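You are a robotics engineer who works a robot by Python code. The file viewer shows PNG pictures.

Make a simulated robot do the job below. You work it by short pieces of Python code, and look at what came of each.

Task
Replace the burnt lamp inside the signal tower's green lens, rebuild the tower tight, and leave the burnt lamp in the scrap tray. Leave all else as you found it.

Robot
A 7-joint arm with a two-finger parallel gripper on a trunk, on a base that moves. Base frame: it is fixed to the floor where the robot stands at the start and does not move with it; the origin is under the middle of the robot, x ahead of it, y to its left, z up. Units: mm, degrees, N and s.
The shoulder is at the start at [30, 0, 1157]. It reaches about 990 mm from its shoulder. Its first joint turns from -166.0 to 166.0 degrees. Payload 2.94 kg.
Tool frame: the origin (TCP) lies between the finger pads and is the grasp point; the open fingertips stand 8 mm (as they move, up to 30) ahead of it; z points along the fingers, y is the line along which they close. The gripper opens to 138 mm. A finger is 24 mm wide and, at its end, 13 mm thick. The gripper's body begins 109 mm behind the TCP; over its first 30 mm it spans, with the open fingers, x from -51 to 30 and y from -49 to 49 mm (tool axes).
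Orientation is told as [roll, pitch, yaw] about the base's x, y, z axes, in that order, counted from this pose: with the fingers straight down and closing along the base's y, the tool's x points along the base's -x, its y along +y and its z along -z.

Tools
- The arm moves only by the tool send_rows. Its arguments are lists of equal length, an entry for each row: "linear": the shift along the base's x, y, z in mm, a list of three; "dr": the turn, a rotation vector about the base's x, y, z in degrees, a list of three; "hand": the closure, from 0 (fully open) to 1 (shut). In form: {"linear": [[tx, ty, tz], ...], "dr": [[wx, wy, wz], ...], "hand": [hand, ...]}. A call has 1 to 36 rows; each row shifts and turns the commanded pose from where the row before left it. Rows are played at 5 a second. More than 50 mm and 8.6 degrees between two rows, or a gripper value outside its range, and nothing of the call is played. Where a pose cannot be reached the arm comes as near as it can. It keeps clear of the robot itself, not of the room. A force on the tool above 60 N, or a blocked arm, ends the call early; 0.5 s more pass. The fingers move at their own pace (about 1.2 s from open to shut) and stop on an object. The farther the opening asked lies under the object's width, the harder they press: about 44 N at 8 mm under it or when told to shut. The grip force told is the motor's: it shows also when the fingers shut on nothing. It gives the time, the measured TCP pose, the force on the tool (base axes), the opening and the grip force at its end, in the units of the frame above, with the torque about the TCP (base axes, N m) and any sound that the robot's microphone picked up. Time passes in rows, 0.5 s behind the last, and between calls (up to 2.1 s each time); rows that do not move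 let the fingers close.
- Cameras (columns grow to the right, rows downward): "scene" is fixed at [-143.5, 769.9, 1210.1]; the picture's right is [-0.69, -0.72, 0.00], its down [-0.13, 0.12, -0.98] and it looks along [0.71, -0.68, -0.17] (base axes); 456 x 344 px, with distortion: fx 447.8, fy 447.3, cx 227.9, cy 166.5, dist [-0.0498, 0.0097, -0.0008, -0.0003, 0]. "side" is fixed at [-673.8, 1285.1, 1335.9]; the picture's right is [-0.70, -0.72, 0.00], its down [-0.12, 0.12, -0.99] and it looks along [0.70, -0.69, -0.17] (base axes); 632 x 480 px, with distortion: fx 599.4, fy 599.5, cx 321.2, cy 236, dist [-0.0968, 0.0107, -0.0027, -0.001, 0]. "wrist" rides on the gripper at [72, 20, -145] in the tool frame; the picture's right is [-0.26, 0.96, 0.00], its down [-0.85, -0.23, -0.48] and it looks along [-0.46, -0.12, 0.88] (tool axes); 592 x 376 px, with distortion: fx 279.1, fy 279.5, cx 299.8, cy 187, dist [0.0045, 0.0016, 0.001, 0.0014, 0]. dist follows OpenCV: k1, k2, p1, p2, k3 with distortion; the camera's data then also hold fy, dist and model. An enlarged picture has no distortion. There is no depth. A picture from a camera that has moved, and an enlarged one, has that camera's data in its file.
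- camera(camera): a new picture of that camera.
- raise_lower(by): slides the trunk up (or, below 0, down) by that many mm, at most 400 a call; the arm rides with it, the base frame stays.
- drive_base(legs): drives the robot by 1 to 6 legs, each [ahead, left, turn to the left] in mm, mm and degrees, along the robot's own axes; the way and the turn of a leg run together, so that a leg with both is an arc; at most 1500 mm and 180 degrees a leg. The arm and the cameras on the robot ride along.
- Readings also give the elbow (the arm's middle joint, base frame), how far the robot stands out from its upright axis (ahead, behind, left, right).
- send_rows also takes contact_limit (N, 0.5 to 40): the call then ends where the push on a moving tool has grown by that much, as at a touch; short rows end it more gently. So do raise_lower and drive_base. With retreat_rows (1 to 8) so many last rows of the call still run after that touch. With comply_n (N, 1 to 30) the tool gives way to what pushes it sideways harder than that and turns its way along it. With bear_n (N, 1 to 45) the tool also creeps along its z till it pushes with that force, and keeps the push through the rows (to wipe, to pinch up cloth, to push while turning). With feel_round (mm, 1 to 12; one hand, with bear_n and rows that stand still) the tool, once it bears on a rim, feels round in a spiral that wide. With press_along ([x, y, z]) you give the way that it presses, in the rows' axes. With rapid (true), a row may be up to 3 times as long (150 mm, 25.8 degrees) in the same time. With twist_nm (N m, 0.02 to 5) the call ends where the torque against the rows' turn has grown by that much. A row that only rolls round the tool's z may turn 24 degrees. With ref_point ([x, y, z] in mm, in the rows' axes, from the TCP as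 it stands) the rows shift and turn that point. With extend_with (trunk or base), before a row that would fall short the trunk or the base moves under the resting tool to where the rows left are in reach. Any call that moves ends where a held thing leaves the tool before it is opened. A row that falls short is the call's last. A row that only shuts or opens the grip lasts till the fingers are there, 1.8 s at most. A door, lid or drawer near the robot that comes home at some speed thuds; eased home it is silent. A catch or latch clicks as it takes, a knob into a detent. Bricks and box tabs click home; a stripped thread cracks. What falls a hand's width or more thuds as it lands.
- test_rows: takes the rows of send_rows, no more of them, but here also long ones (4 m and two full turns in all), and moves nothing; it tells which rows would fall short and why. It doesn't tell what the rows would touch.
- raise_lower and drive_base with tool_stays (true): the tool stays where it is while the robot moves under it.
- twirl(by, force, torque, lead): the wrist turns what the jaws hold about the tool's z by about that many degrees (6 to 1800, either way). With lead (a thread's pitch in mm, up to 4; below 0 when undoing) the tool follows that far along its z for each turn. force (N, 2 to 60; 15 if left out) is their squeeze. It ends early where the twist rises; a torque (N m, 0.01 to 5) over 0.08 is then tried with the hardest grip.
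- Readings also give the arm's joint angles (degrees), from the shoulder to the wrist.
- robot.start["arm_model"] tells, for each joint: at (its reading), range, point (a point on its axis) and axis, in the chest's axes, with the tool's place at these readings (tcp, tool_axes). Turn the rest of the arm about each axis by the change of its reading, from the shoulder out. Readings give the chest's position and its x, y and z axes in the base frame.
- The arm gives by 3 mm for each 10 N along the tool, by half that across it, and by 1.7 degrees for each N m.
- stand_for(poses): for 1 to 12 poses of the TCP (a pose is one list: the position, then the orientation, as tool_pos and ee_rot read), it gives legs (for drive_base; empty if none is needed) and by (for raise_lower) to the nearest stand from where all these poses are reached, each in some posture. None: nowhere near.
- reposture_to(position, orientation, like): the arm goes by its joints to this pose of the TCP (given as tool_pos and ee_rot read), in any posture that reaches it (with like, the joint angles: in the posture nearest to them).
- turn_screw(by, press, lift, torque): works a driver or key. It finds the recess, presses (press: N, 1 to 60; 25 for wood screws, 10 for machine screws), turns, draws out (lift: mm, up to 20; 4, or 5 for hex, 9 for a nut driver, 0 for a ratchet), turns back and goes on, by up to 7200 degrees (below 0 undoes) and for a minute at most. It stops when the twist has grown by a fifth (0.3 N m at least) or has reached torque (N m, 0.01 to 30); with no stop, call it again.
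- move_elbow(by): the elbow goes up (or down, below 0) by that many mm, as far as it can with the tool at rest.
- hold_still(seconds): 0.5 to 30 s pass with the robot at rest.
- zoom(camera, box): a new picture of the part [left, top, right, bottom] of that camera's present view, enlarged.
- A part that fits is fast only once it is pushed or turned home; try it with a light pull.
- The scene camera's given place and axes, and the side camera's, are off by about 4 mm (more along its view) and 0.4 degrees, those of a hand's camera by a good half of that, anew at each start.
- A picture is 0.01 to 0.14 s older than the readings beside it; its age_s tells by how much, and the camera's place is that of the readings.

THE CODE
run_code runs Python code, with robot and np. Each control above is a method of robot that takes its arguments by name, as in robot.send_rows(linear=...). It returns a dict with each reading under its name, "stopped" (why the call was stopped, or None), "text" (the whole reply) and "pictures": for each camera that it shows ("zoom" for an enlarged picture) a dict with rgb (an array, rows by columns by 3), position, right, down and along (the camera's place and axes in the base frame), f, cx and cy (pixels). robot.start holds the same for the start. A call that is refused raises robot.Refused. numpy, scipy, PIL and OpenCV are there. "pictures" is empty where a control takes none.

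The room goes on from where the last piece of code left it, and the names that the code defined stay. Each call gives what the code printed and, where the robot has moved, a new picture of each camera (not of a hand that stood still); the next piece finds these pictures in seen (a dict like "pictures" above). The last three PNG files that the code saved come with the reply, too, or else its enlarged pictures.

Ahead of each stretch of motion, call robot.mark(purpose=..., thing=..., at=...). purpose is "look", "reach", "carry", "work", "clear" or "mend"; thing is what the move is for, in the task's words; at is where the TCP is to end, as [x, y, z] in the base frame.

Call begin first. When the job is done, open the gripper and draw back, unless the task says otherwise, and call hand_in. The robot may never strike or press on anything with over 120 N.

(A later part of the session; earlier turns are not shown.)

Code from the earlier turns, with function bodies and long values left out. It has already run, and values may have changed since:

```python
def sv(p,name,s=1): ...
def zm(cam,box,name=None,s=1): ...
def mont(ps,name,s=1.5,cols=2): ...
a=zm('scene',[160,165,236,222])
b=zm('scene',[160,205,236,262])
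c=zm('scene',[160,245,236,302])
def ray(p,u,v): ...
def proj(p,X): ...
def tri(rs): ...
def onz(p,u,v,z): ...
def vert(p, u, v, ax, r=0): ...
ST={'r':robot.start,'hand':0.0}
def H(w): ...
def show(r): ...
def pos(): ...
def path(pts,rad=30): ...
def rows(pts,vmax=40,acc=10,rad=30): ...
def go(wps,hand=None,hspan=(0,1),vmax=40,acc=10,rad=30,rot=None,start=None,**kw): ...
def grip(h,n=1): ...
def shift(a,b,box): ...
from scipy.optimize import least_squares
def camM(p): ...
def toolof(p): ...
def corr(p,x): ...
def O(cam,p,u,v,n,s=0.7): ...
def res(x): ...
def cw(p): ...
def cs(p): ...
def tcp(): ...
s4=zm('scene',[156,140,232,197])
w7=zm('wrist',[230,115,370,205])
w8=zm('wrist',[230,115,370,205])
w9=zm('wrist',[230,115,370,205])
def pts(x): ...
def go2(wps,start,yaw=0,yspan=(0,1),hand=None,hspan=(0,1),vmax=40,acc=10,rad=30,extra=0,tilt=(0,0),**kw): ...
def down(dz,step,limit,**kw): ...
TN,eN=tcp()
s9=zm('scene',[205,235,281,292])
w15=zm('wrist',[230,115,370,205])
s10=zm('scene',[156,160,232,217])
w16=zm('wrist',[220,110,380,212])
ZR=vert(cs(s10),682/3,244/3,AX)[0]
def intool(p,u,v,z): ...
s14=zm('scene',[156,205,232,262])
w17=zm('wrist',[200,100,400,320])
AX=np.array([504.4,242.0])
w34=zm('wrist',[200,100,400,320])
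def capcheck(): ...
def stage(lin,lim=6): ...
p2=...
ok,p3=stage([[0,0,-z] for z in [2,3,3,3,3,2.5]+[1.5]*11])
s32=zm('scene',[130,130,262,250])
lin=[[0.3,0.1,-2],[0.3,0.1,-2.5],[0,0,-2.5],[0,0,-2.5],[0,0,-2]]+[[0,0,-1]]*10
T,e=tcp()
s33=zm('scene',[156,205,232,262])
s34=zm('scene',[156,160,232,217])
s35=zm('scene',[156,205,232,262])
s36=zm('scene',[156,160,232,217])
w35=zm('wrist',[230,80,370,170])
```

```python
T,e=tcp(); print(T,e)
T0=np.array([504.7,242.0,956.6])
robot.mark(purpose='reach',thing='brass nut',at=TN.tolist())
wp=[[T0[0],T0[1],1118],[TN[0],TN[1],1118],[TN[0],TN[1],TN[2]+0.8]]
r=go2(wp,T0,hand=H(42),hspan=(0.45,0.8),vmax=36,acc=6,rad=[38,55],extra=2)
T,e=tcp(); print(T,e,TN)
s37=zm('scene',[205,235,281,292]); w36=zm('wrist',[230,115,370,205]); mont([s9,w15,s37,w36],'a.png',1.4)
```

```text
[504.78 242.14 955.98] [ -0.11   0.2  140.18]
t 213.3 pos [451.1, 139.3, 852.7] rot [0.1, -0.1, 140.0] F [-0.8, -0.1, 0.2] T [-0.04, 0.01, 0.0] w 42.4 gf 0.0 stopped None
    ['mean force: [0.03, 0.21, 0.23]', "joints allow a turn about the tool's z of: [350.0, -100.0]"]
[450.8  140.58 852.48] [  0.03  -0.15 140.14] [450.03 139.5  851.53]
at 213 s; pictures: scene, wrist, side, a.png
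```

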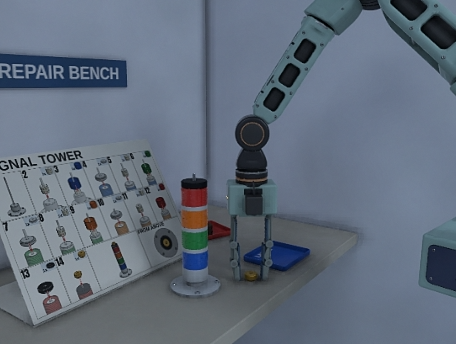

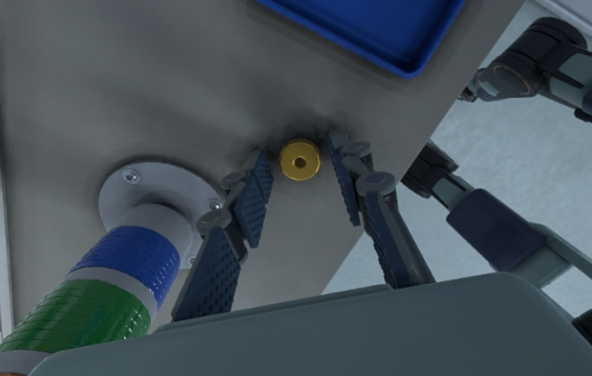

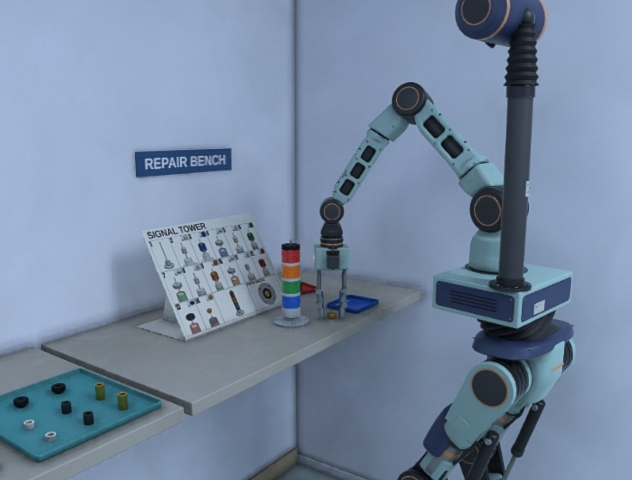

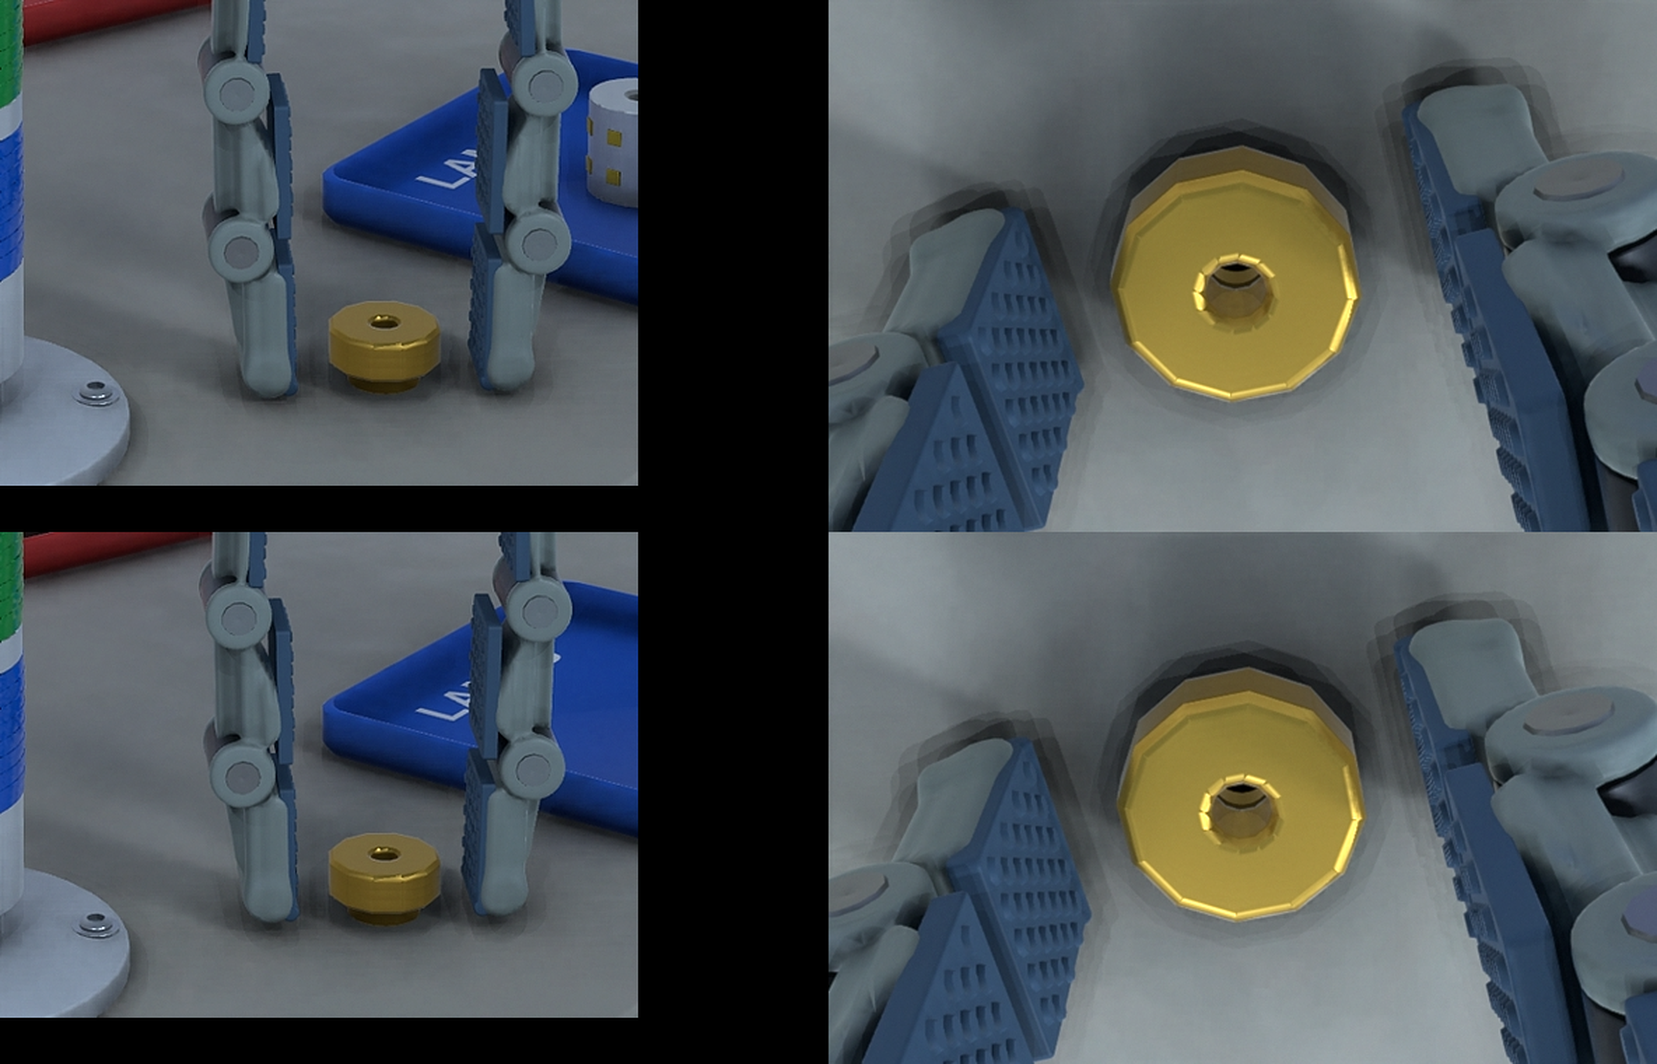

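```python
r=show(robot.send_rows(linear=[[0.1,-0.35,-0.25],[0.1,-0.35,-0.25]]+[[0,0,0]]*3,dr=[[0,0,0]]*5,hand=[H(36),H(30),H(25),H(22),H(22)])); ST['hand']=H(22)
T,e=tcp(); print(T,e)
w37=zm('wrist',[230,115,370,205])
T0=np.array([450.5,139.4,852.0])
robot.mark(purpose='carry',thing='brass nut onto the rod',at=[504.6,241.9,1072])
wp=[[T0[0],T0[1],1112],[504.6,241.9,1112],[504.6,241.9,1087]]
r=go2(wp,T0,vmax=34,acc=6,rad=[50,20],extra=2)
T,e=tcp(); print(T,e)
s38=zm('scene',[156,140,232,197]); w38=zm('wrist',[230,115,370,205]); w39=zm('wrist',[230,40,370,130]); mont([s38,w38,w37,w39],'a.png',1.5)
```

```text
t 215.3 pos [449.6, 139.0, 852.7] rot [0.1, -0.1, 140.0] F [0.0, -0.5, 1.0] T [-0.02, 0.03, 0.01] w 27.7 gf 24.3 stopped None
    ['mean force: [0.38, -0.02, -0.07]', "joints allow a turn about the tool's z of: [350.0, -100.0]"]
[450.75 139.88 850.37] [  0.05  -0.14 140.08]
t 219.2 pos [505.0, 241.5, 1087.3] rot [0.1, -0.1, 140.0] F [0.4, -1.0, 0.2] T [-0.04, -0.01, 0.01] w 27.7 gf 23.9 stopped None
    ['mean force: [0.3, -0.18, -0.94]', "joints allow a turn about the tool's z of: [320.0, -100.0]"]
[ 505.36  240.79 1087.15] [  0.05  -0.05 140.14]
at 219 s; pictures: scene, wrist, side, a.png
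```

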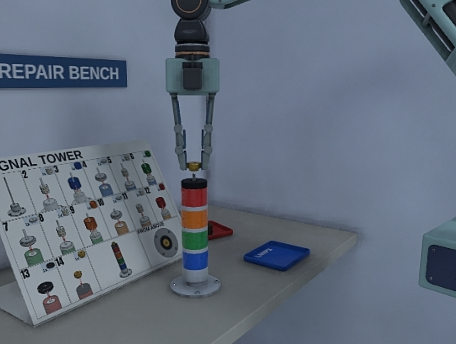

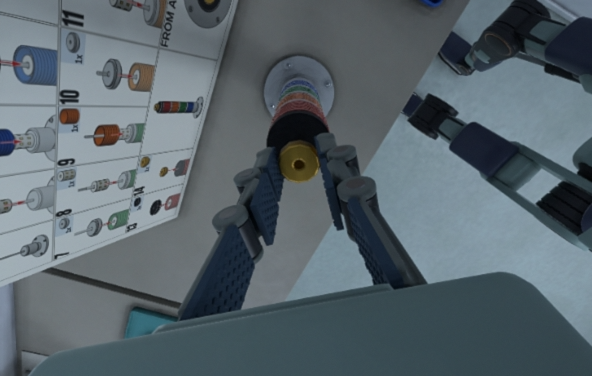

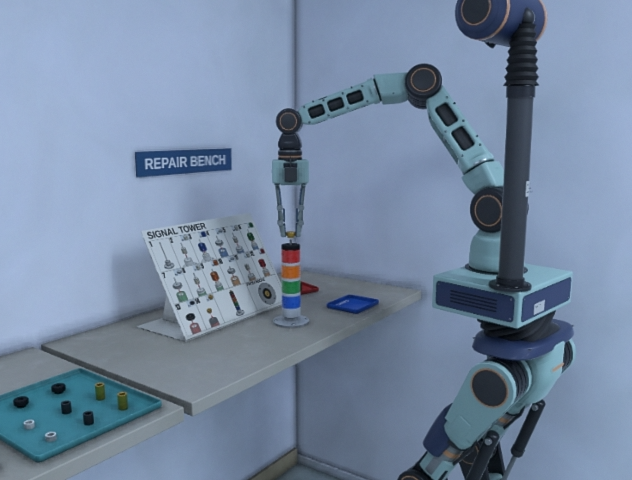

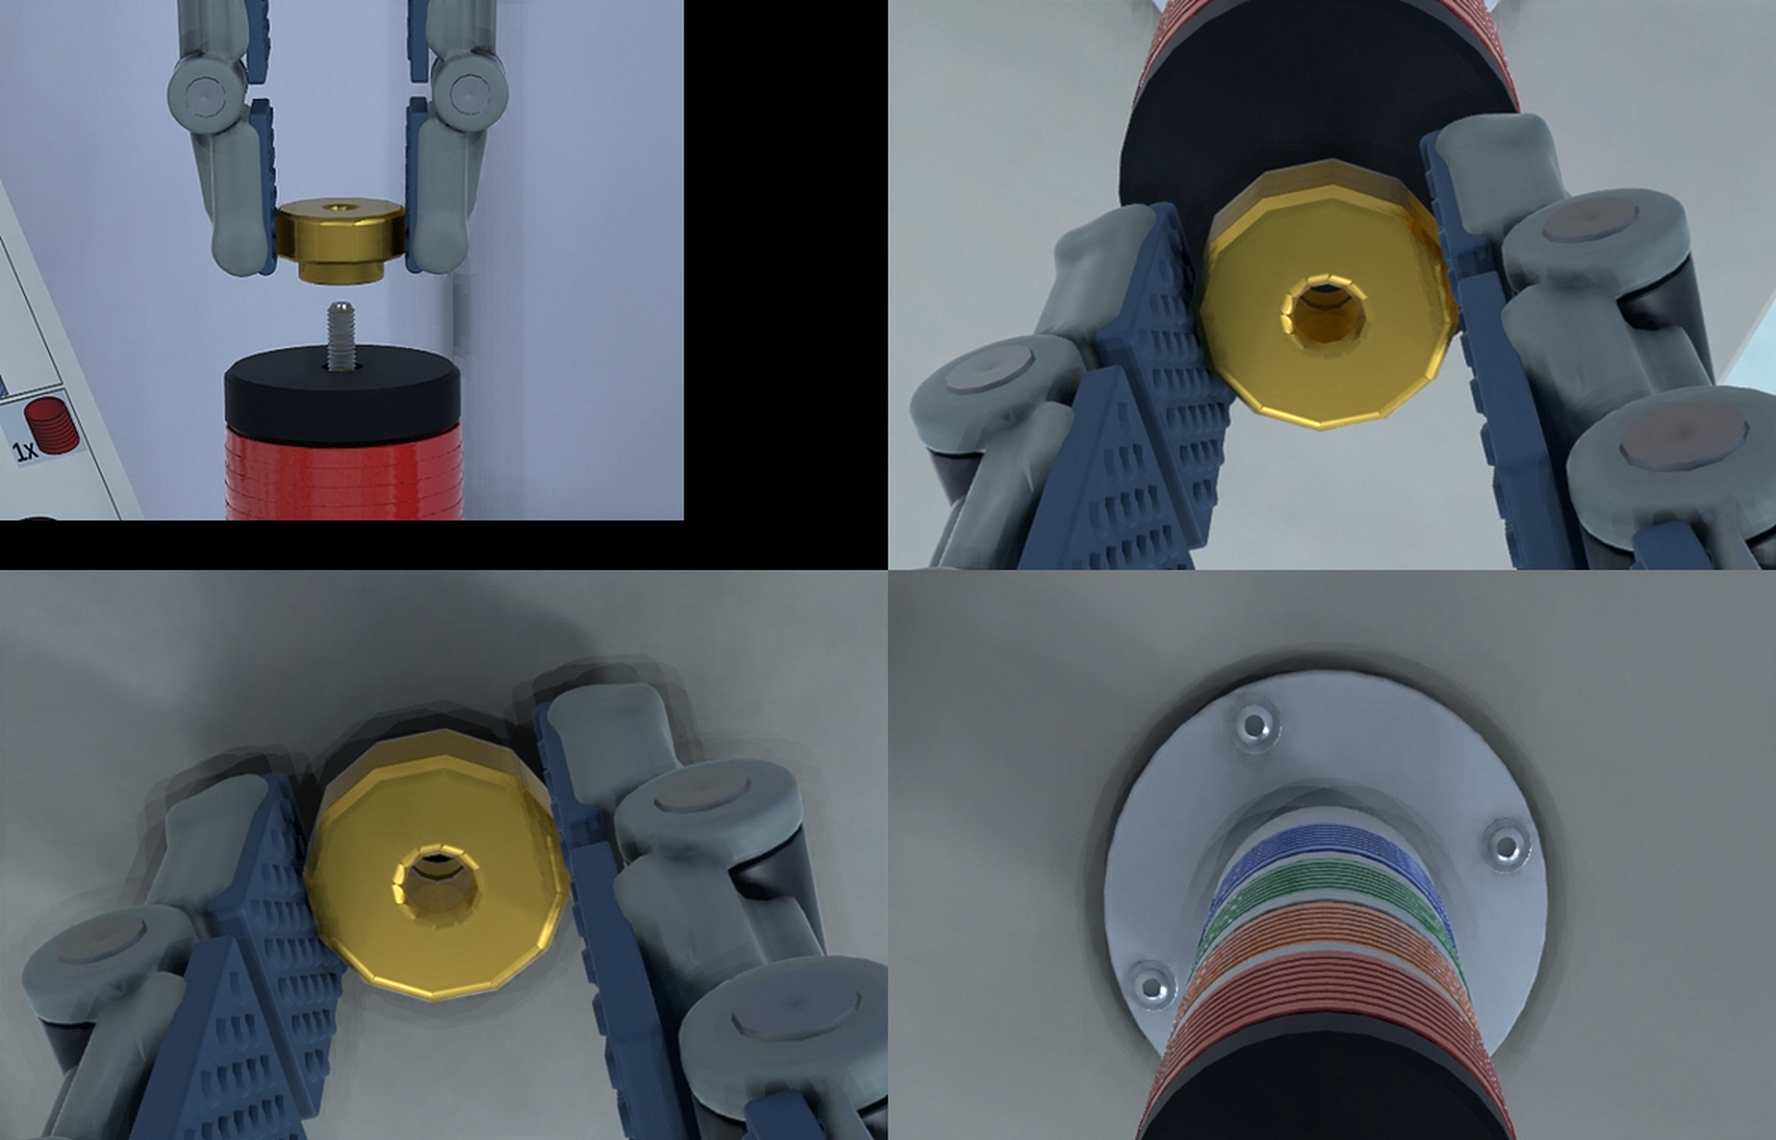

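```python
def capcentre(p,zedge=1022.9,urange=(200,400)):
    I=np.asarray(p['rgb']).astype(float); red=(I[...,0]-I[...,1])
    P=[]
    for u in range(urange[0],urange[1],4):
        col=red[:,u-1:u+2].mean(1); idx=np.where(col>25)[0]
        # lowest red pixel with dark below
        c=[v for v in idx if v+6<len(col) and I[v+3:v+7,u].mean()<55 and col[v+1]<=25]
        if c: P.append(onz(cw(p),u,c[-1]+0.5,zedge))
    P=np.array(P)
    s=least_squares(lambda c:np.linalg.norm(P[:,:2]-c,axis=1)-25,AX,loss='soft_l1',f_scale=.1)
    Tt_,Rt_=toolof(p); X=np.r_[s.x,zedge]
    return len(P),s.x,np.abs(s.fun).mean().round(2),Rt_.T@(X-Tt_)
print('ref w16',capcentre(w16),'rod tip',intool(w16,1412/1.6-592-.3,356/1.6-.3,ZR))
print('ref w8 ',capcentre(w8),'nut',intool(w8,1324/1.5-592-.3,878/1.5-380-.3,1048.8))
print('ref w9 ',capcentre(w9))
print('now    ',capcentre(w39))
zt=vert(cs(s38),341/1.5,207/1.5,AX)[0]; print(zt,'nut',intool(w38,1324/1.5-592-.3,315/1.5-.3,zt))
```

```text
ref w16 (41, array([503.28, 242.61]), np.float64(0.07), array([-1.09, -0.13, 36.68])) rod tip (array([ 503.32,  242.71, 1047.8 ]), array([-1.03, -0.21, 11.78]))
ref w8  (49, array([505.26, 241.39]), np.float64(1.53), array([-0.45, -0.08, 45.38])) nut (array([ 504.95,  241.6 , 1048.8 ]), array([-0.24,  0.16, 19.48]))
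ref w9  (48, array([504.21, 241.89]), np.float64(0.05), array([-0.73,  0.1 , 46.69]))
now     (50, array([504.85, 241.2 ]), np.float64(0.07), array([-0.6 , -0.04, 64.25]))
1068.1 nut (array([ 504.71,  241.3 , 1068.1 ]), array([-0.82,  0.01, 19.05]))
at 219 s; pictures: none, as the robot has not moved
```

```python
r=down(20,1.25,5)
T,e=tcp(); print(T,e)
s39=zm('scene',[156,140,232,197]); w40=zm('wrist',[230,115,370,205]); mont([s39,w40],'a.png',1.6)
print(vert(cs(s39),228,196,AX))
```

```text
t 223.0 pos [505.1, 240.8, 1072.8] rot [0.1, -0.1, 140.0] F [-0.3, -0.3, 0.3] T [0.0, -0.02, -0.04] w 27.7 gf 24.2 stopped stopped in row 16: the force on the tool changed by as much as was asked; the commanded pose now lies on the row's line, as far along as the tool got
    ["joints allow a turn about the tool's z of: [320.0, -100.0]", "stopped in row 16: the force on the tool changed by as much as was asked; the commanded pose now lies on the row's line, as far along as the tool got"]
[ 504.49  242.46 1071.06] [  0.11  -0.08 140.08]
(1049.6, 1.2)
at 223 s; pictures: scene, wrist, side, a.png
```

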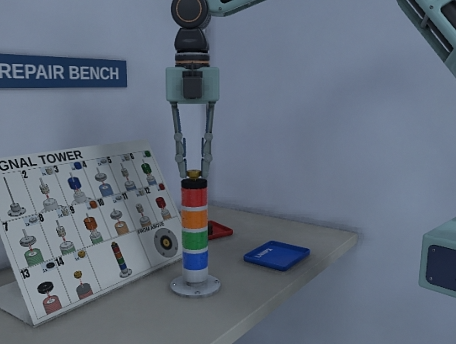

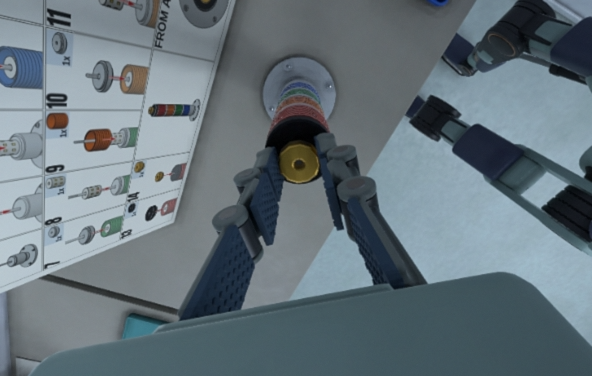

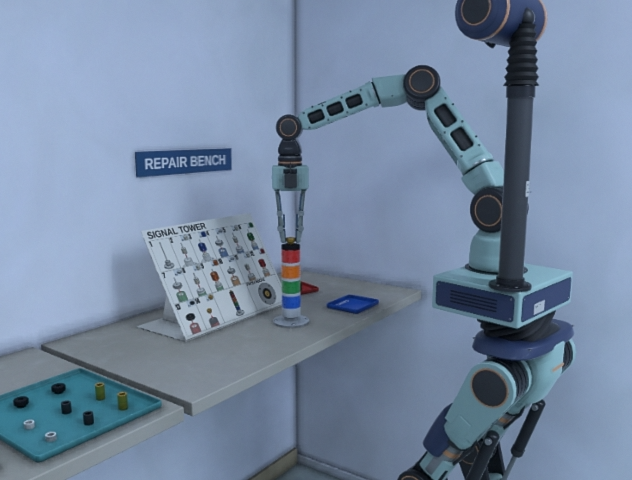

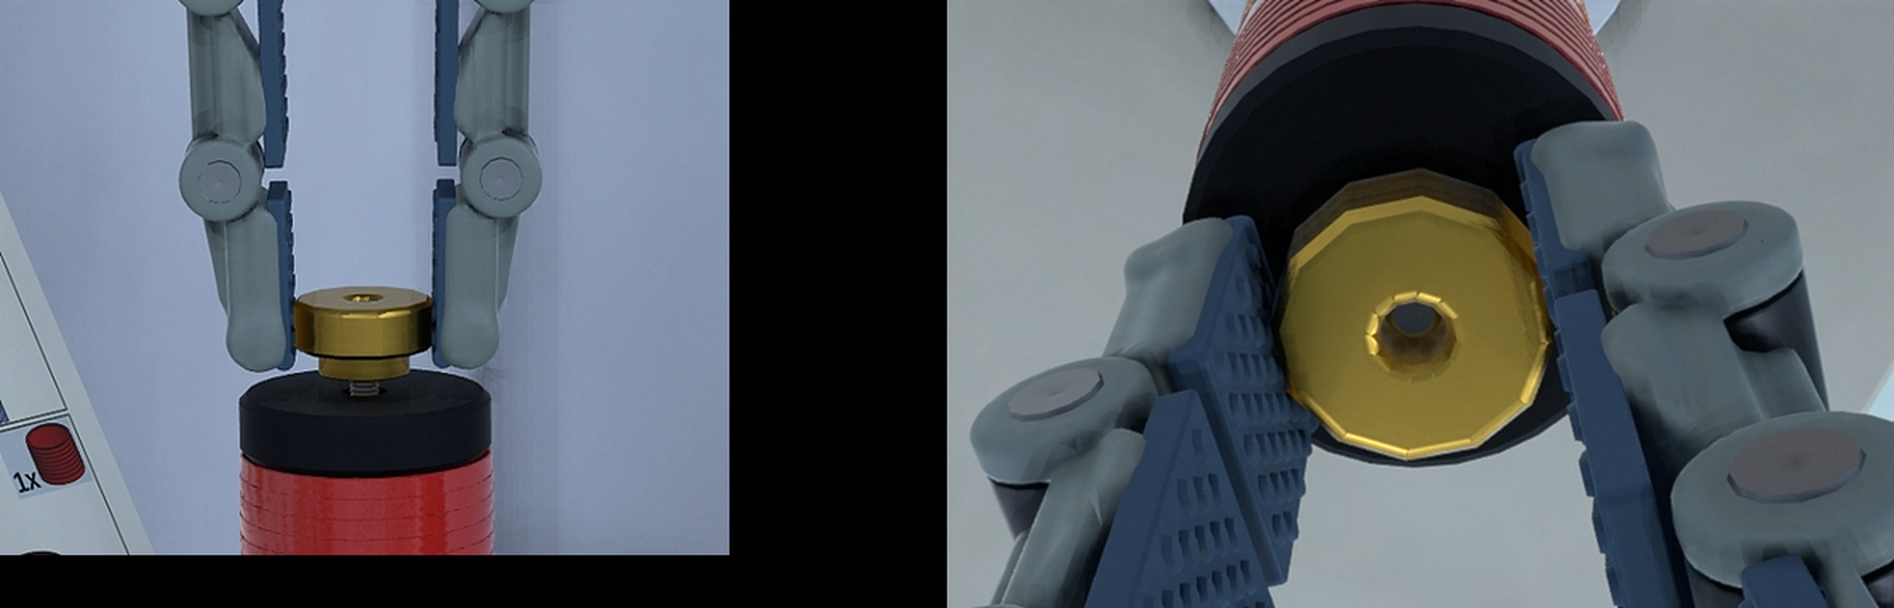

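```python
robot.mark(purpose='work',thing='brass nut: screw down tight',at=[504.6,241.9,1067.5])
r=show(robot.twirl(by=1800,force=15,torque=0.5,lead=1.0)); print(r['joint angles'])
T,e=tcp(); print(T,e)
s40=zm('scene',[156,140,232,197]); w41=zm('wrist',[230,115,370,205]); mont([s40,w41],'a.png',1.6)
```

```text
t 281.1 pos [504.7, 240.9, 1070.0] rot [-0.8, 0.3, -159.7] F [-0.6, 0.4, 0.3] T [0.04, -0.02, -0.01] w 41.0 gf 0.0 stopped None
    ['mean force: [0.08, 0.04, -0.14]', 'fingers rolled: 1200.0', 'strokes: 7']
[-50.0, 31.6, -33.6, 87.1, 19.4, 66.7, 172.5]
[ 504.28  242.23 1068.58] [  -1.05    0.33 -159.75]
at 281 s; pictures: scene, wrist, side, a.png
```

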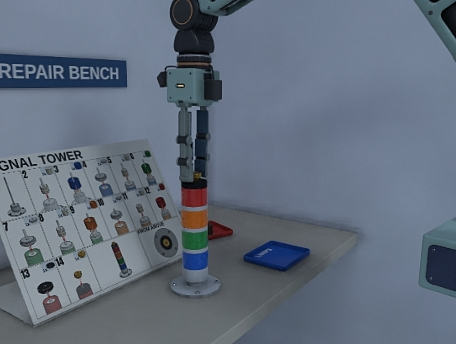

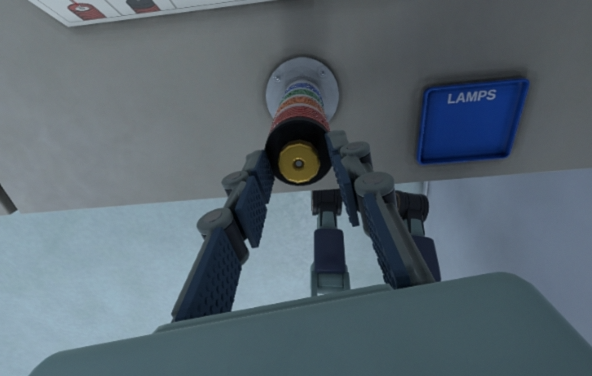

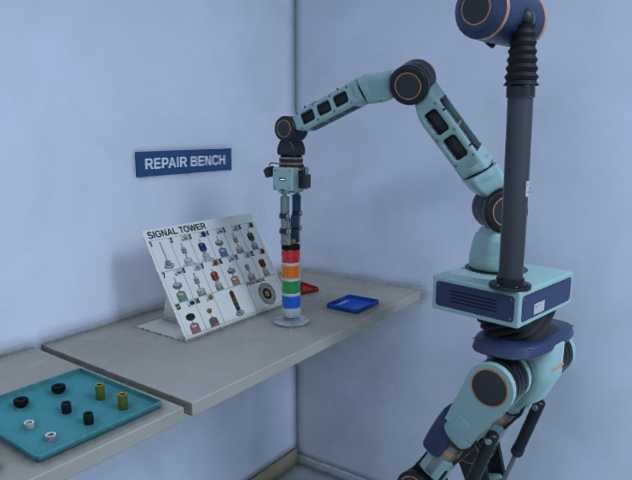

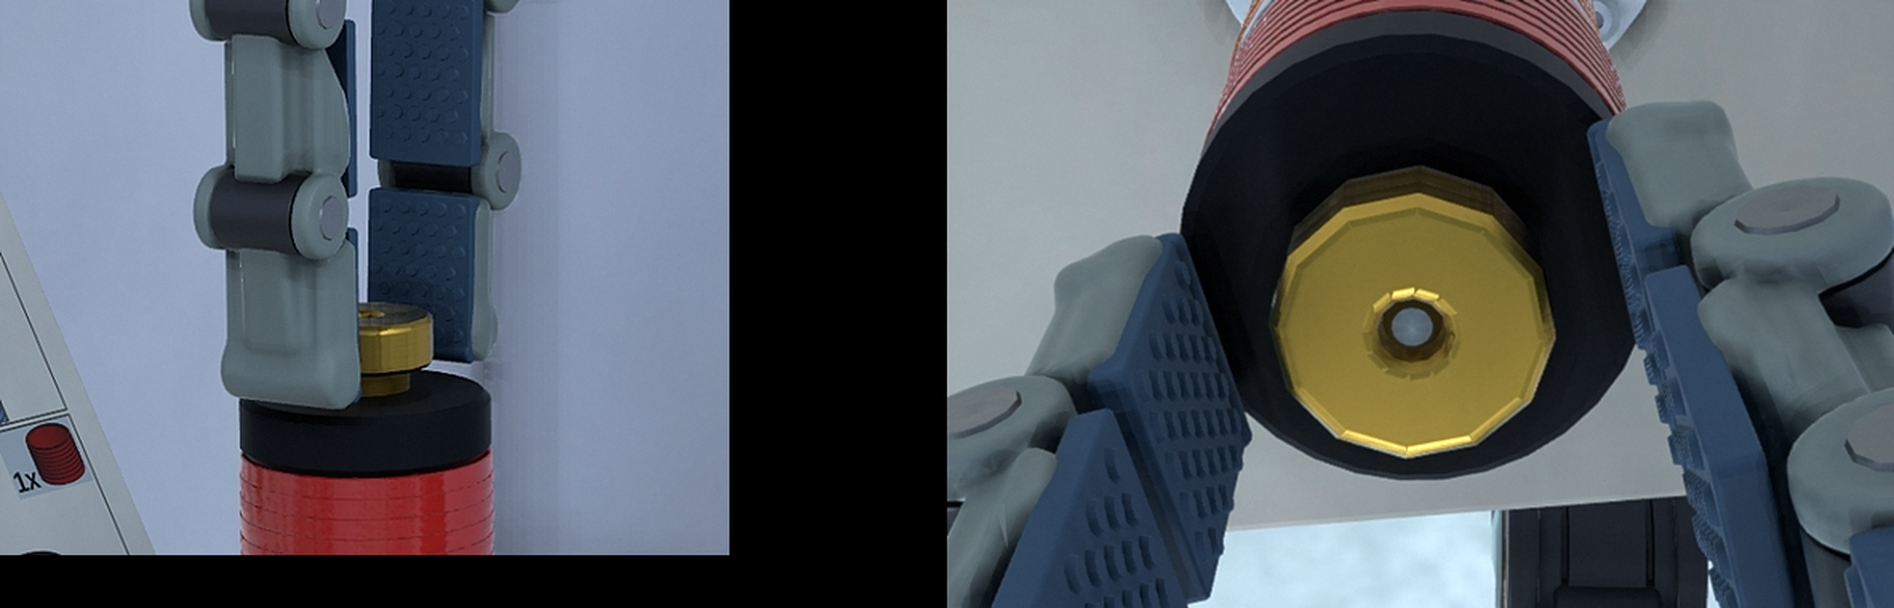

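```python
r=show(robot.twirl(by=720,force=15,torque=0.5,lead=1.0)); print(r['joint angles'])
T,e=tcp(); print(T,e)
s41=zm('scene',[156,140,232,197]); w42=zm('wrist',[230,115,370,205]); mont([s41,w42,s4,w7],'a.png',1.5)
```

```text
t 338.8 pos [504.7, 241.4, 1067.4] rot [0.3, 0.2, -15.1] F [-0.3, 0.9, 0.5] T [-0.01, 0.0, 0.02] w 41.0 gf 0.0 stopped the twist at the wrist rose to the torque asked for
    ['mean force: [-0.26, -0.11, 0.0]', 'fingers rolled: 384.0', 'strokes: 8', 'stopped: the twist at the wrist rose to the torque asked for']
[-37.7, 29.1, -15.4, 86.9, 8.5, 64.9, 35.7]
[ 504.45  241.75 1065.96] [  0.3    0.11 -15.08]
at 339 s; pictures: scene, wrist, side, a.png
```

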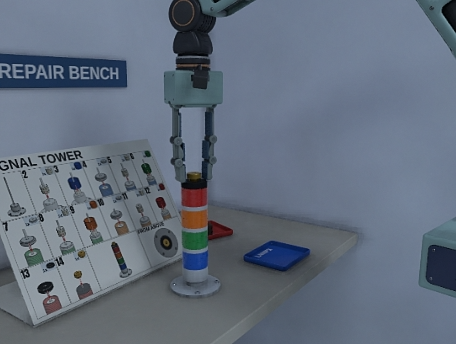

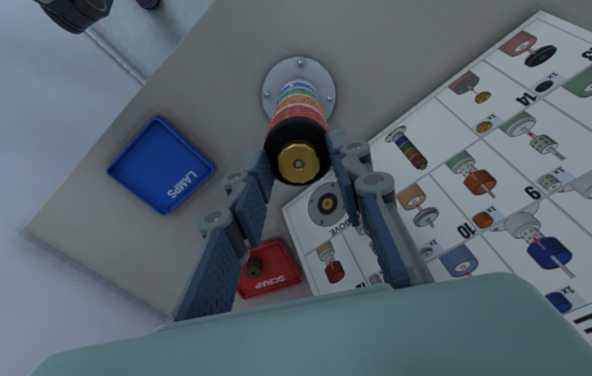

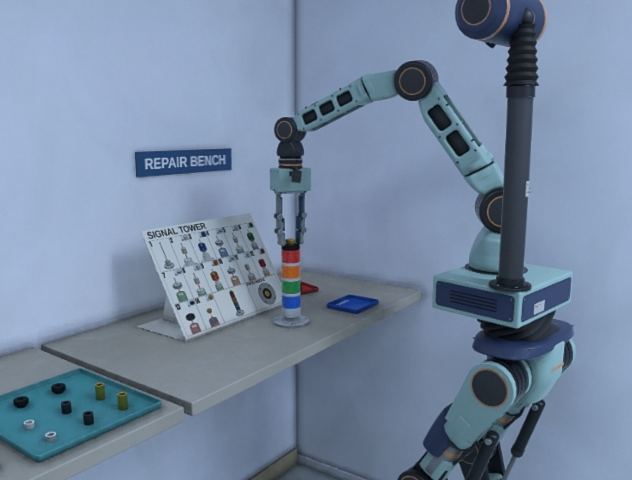

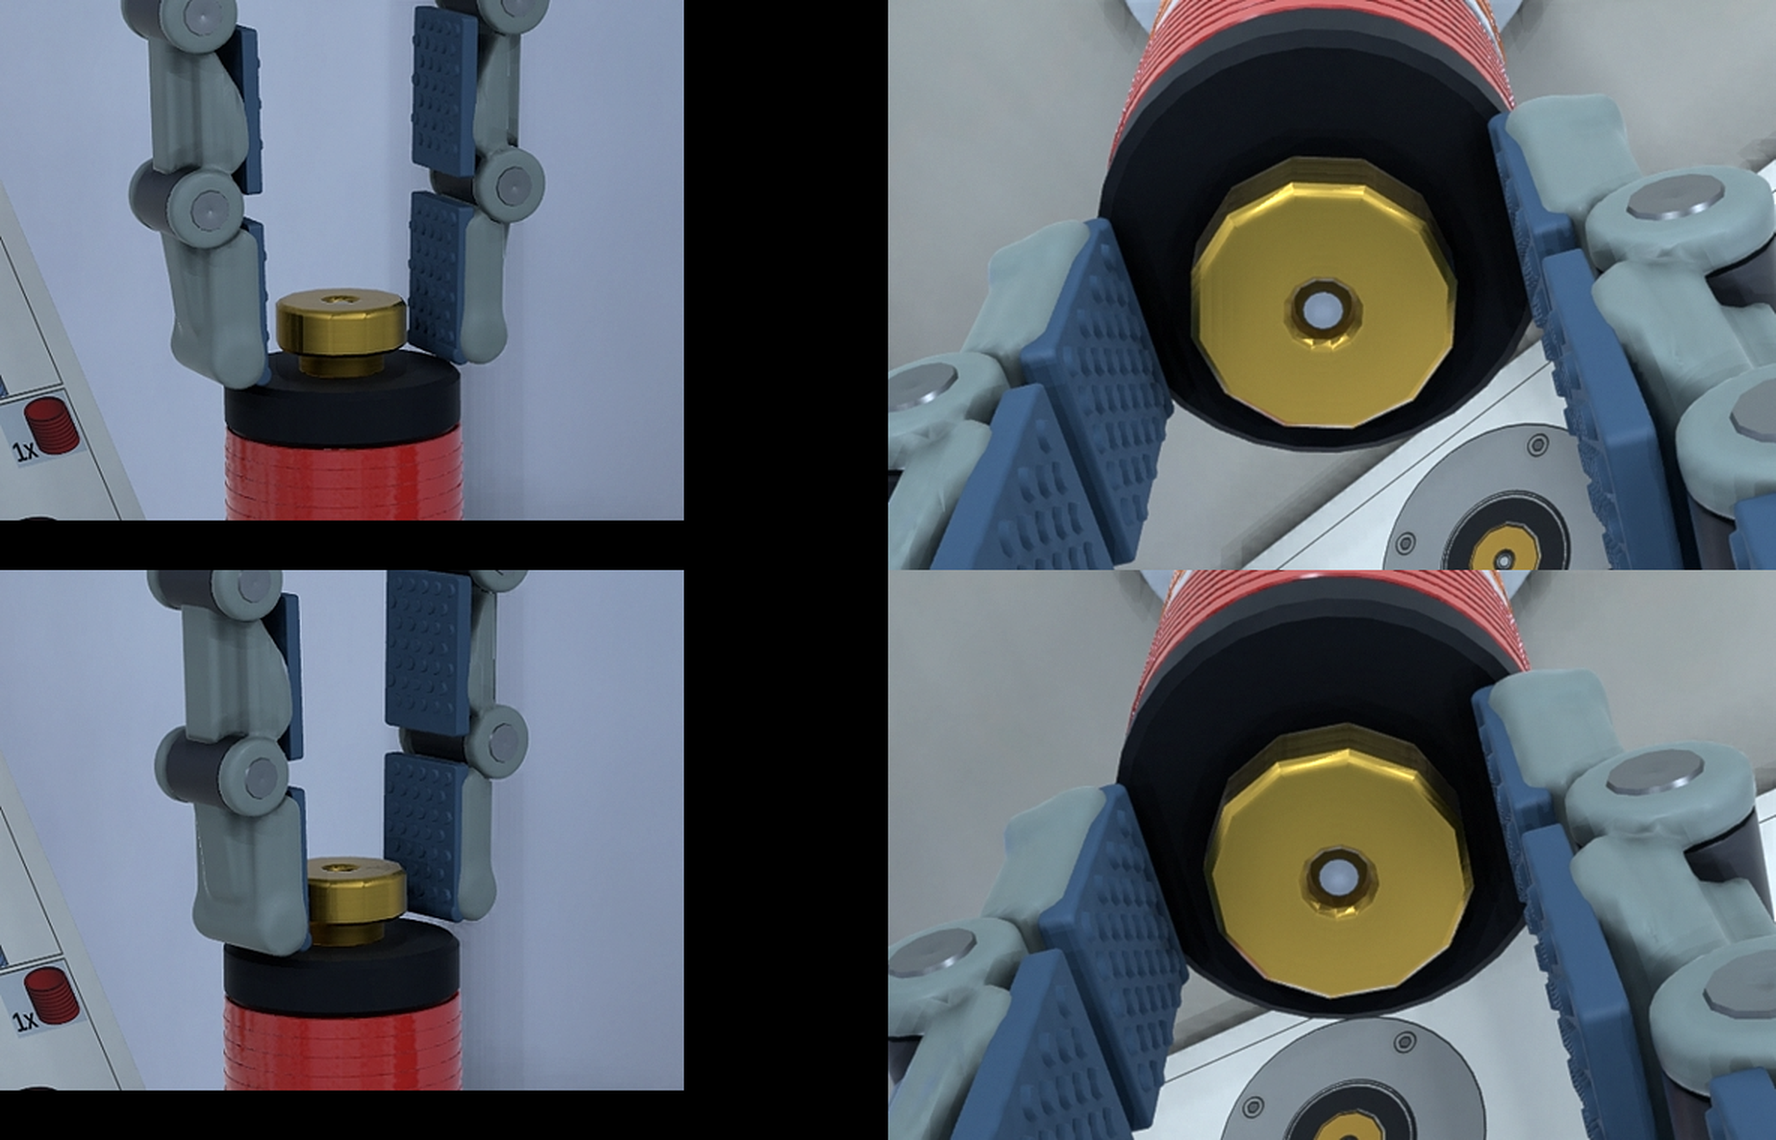

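```python
print(ST['r']['text'])
ST['hand']=H(41)
robot.mark(purpose='clear',thing='signal tower',at=[470,190,1210])
r=go2([[T[0],T[1],1140],[470,190,1210]],T,hand=0.0,hspan=(0.1,0.9),vmax=34,acc=7,rad=50)
f1=zm('scene',[160,165,236,222]); f2=zm('scene',[160,205,236,262]); f3=zm('scene',[160,245,236,302])
mont([a,f1,b,f2,c,f3],'a.png',1.3)
f4=zm('scene',[170,200,330,300]); sv(f4,'b.png',2.5)
print('nut',shift(a,f1,(140,25,270,105)))
```

```text
time_s: 338.8
tool_pos: [504.7, 241.4, 1067.4]
ee_rot: [0.3, 0.2, -15.1]
ft_force: [-0.3, 0.9, 0.5]
mean force: [-0.26, -0.11, 0.0]
torque: [-0.01, 0.0, 0.02]
grip_width: 41.0
finger_force: 0.0
joint angles: [-37.7, 29.1, -15.4, 86.9, 8.5, 64.9, 35.7]
elbow: [195.8, 119.2, 1455.7]
trunk travel left (down, up): [-377.0, 77.0]
robot x, y, heading: [-3.7, 1.7, -0.0]
stands out: [559.0, 283.0, 300.0, 283.0]
chest position: [-0.2, 0.6, 1156.0]
chest axes: [[1.0, 0.0, 0.0], [0.0, 1.0, 0.0], [0.0, 0.0, 1.0]]
fingers rolled: 384.0
strokes: 8
stopped: the twist at the wrist rose to the torque asked for
t 341.3 pos [472.4, 189.2, 1208.7] rot [0.4, -0.2, -15.1] F [0.2, -0.1, -0.1] T [0.04, -0.01, -0.01] w 138.1 gf 0.0 stopped None
    ["joints allow a turn about the tool's z of: [180.0, -210.0]"]
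nut (array([0.16, 1.04], dtype=float32), 0.995)
at 341 s; pictures: scene, wrist, side, a.png, b.png
```

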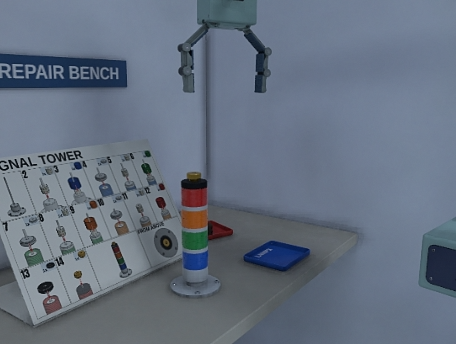

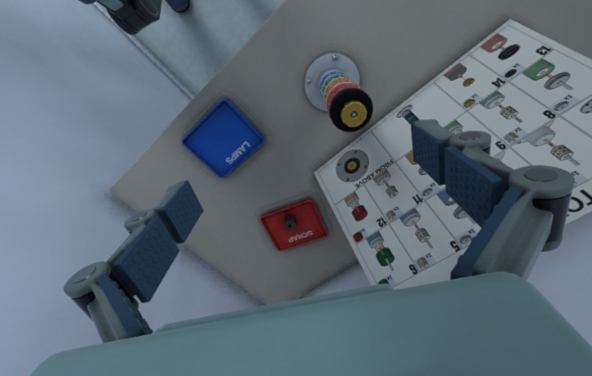

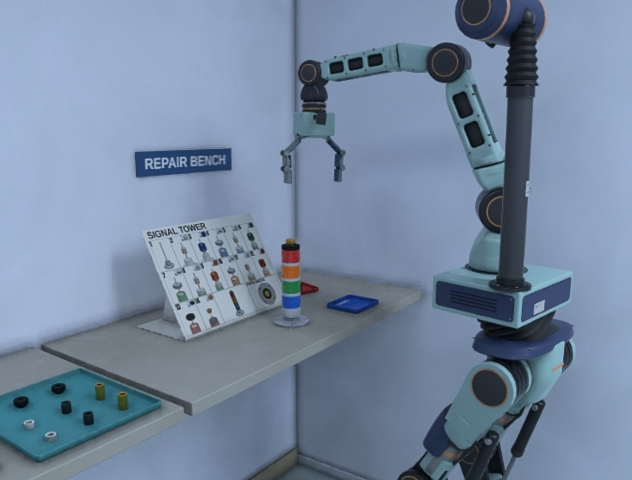

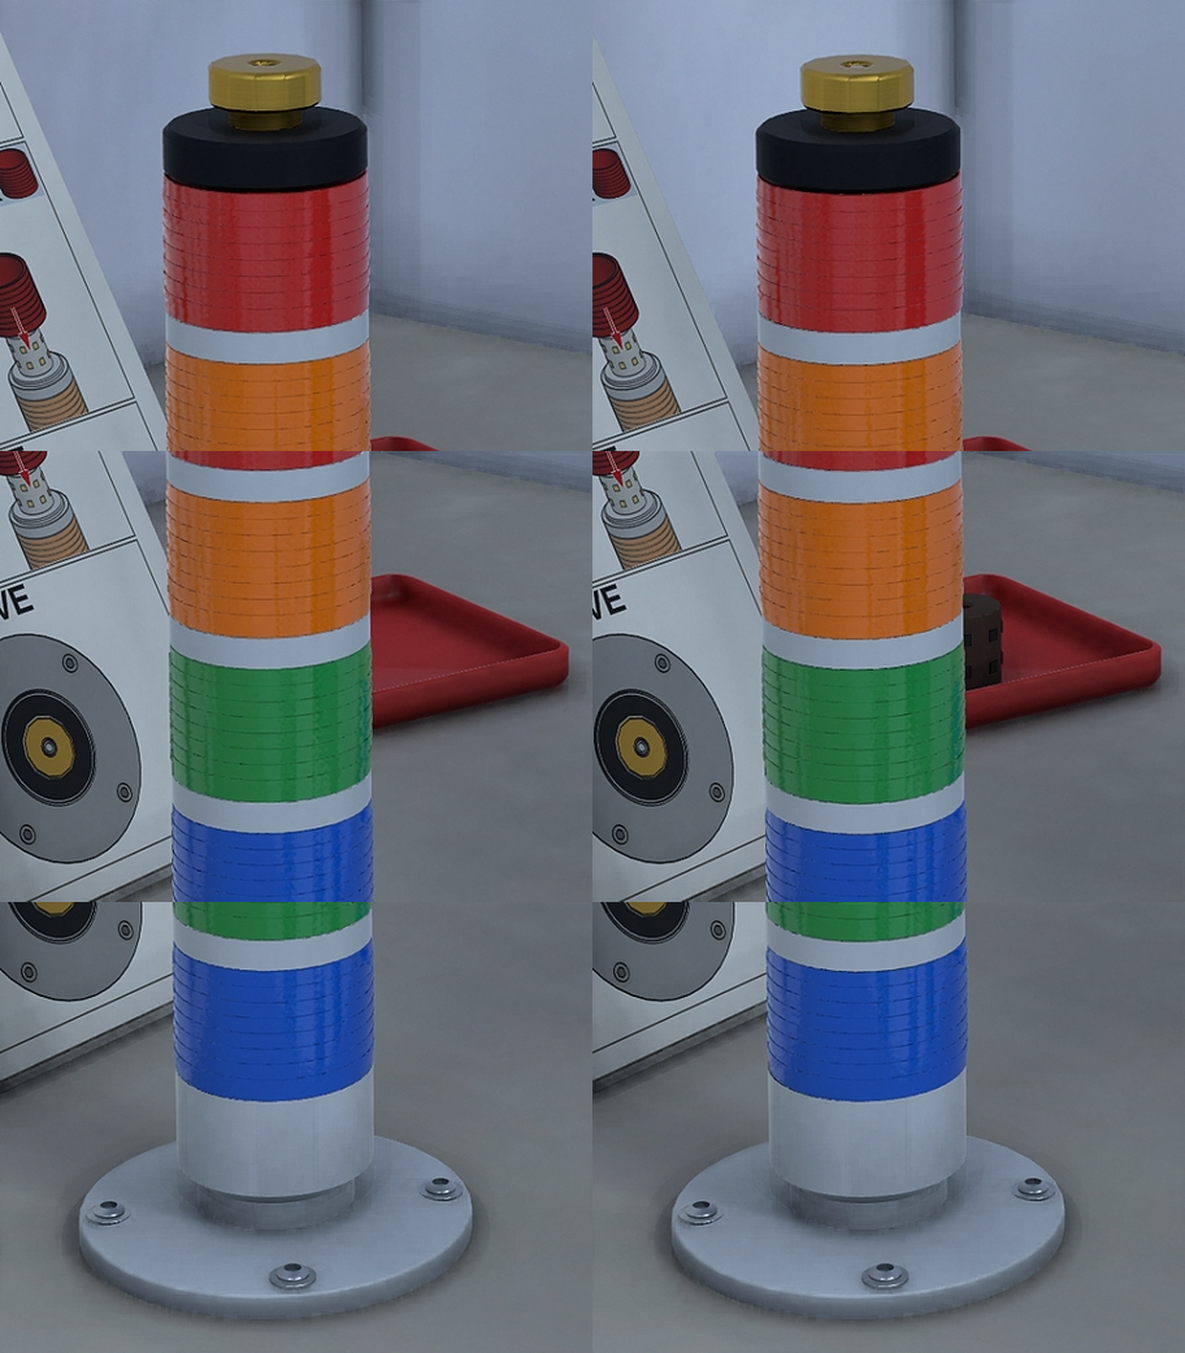

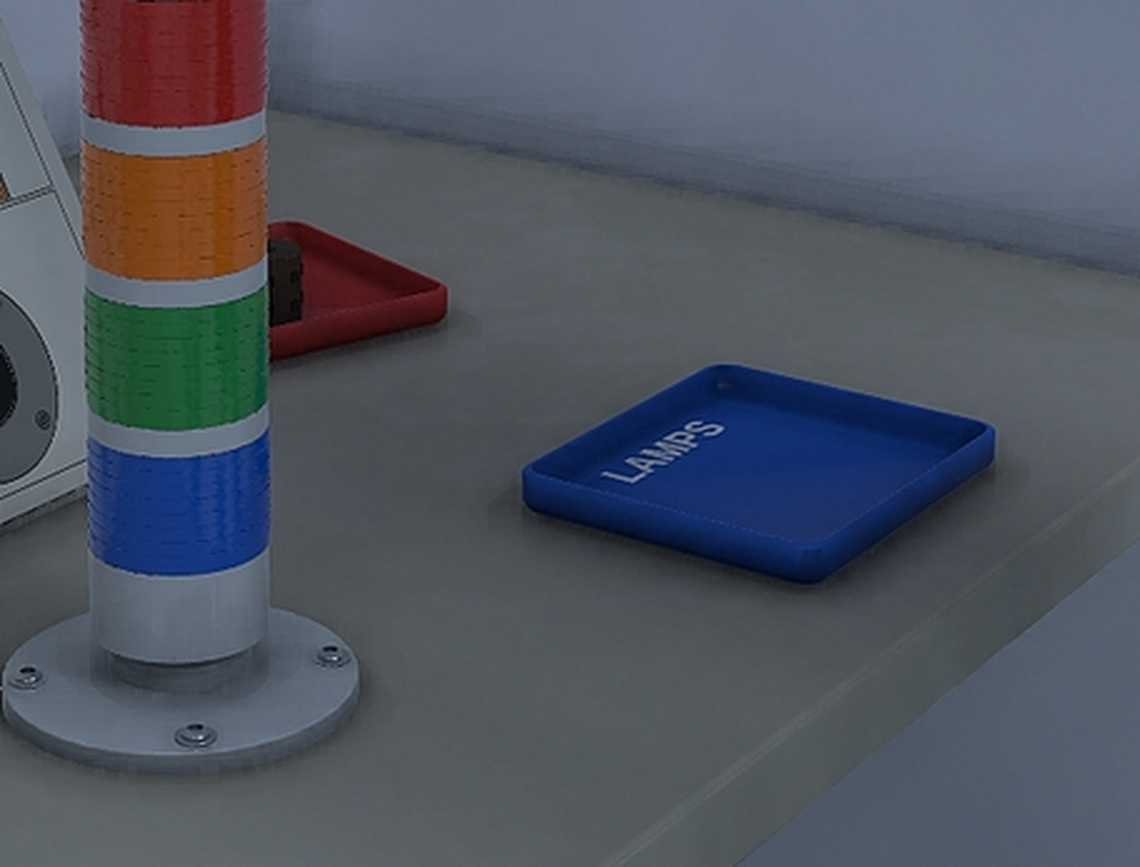

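Request:
hand_in()

```text
Handed in.
```

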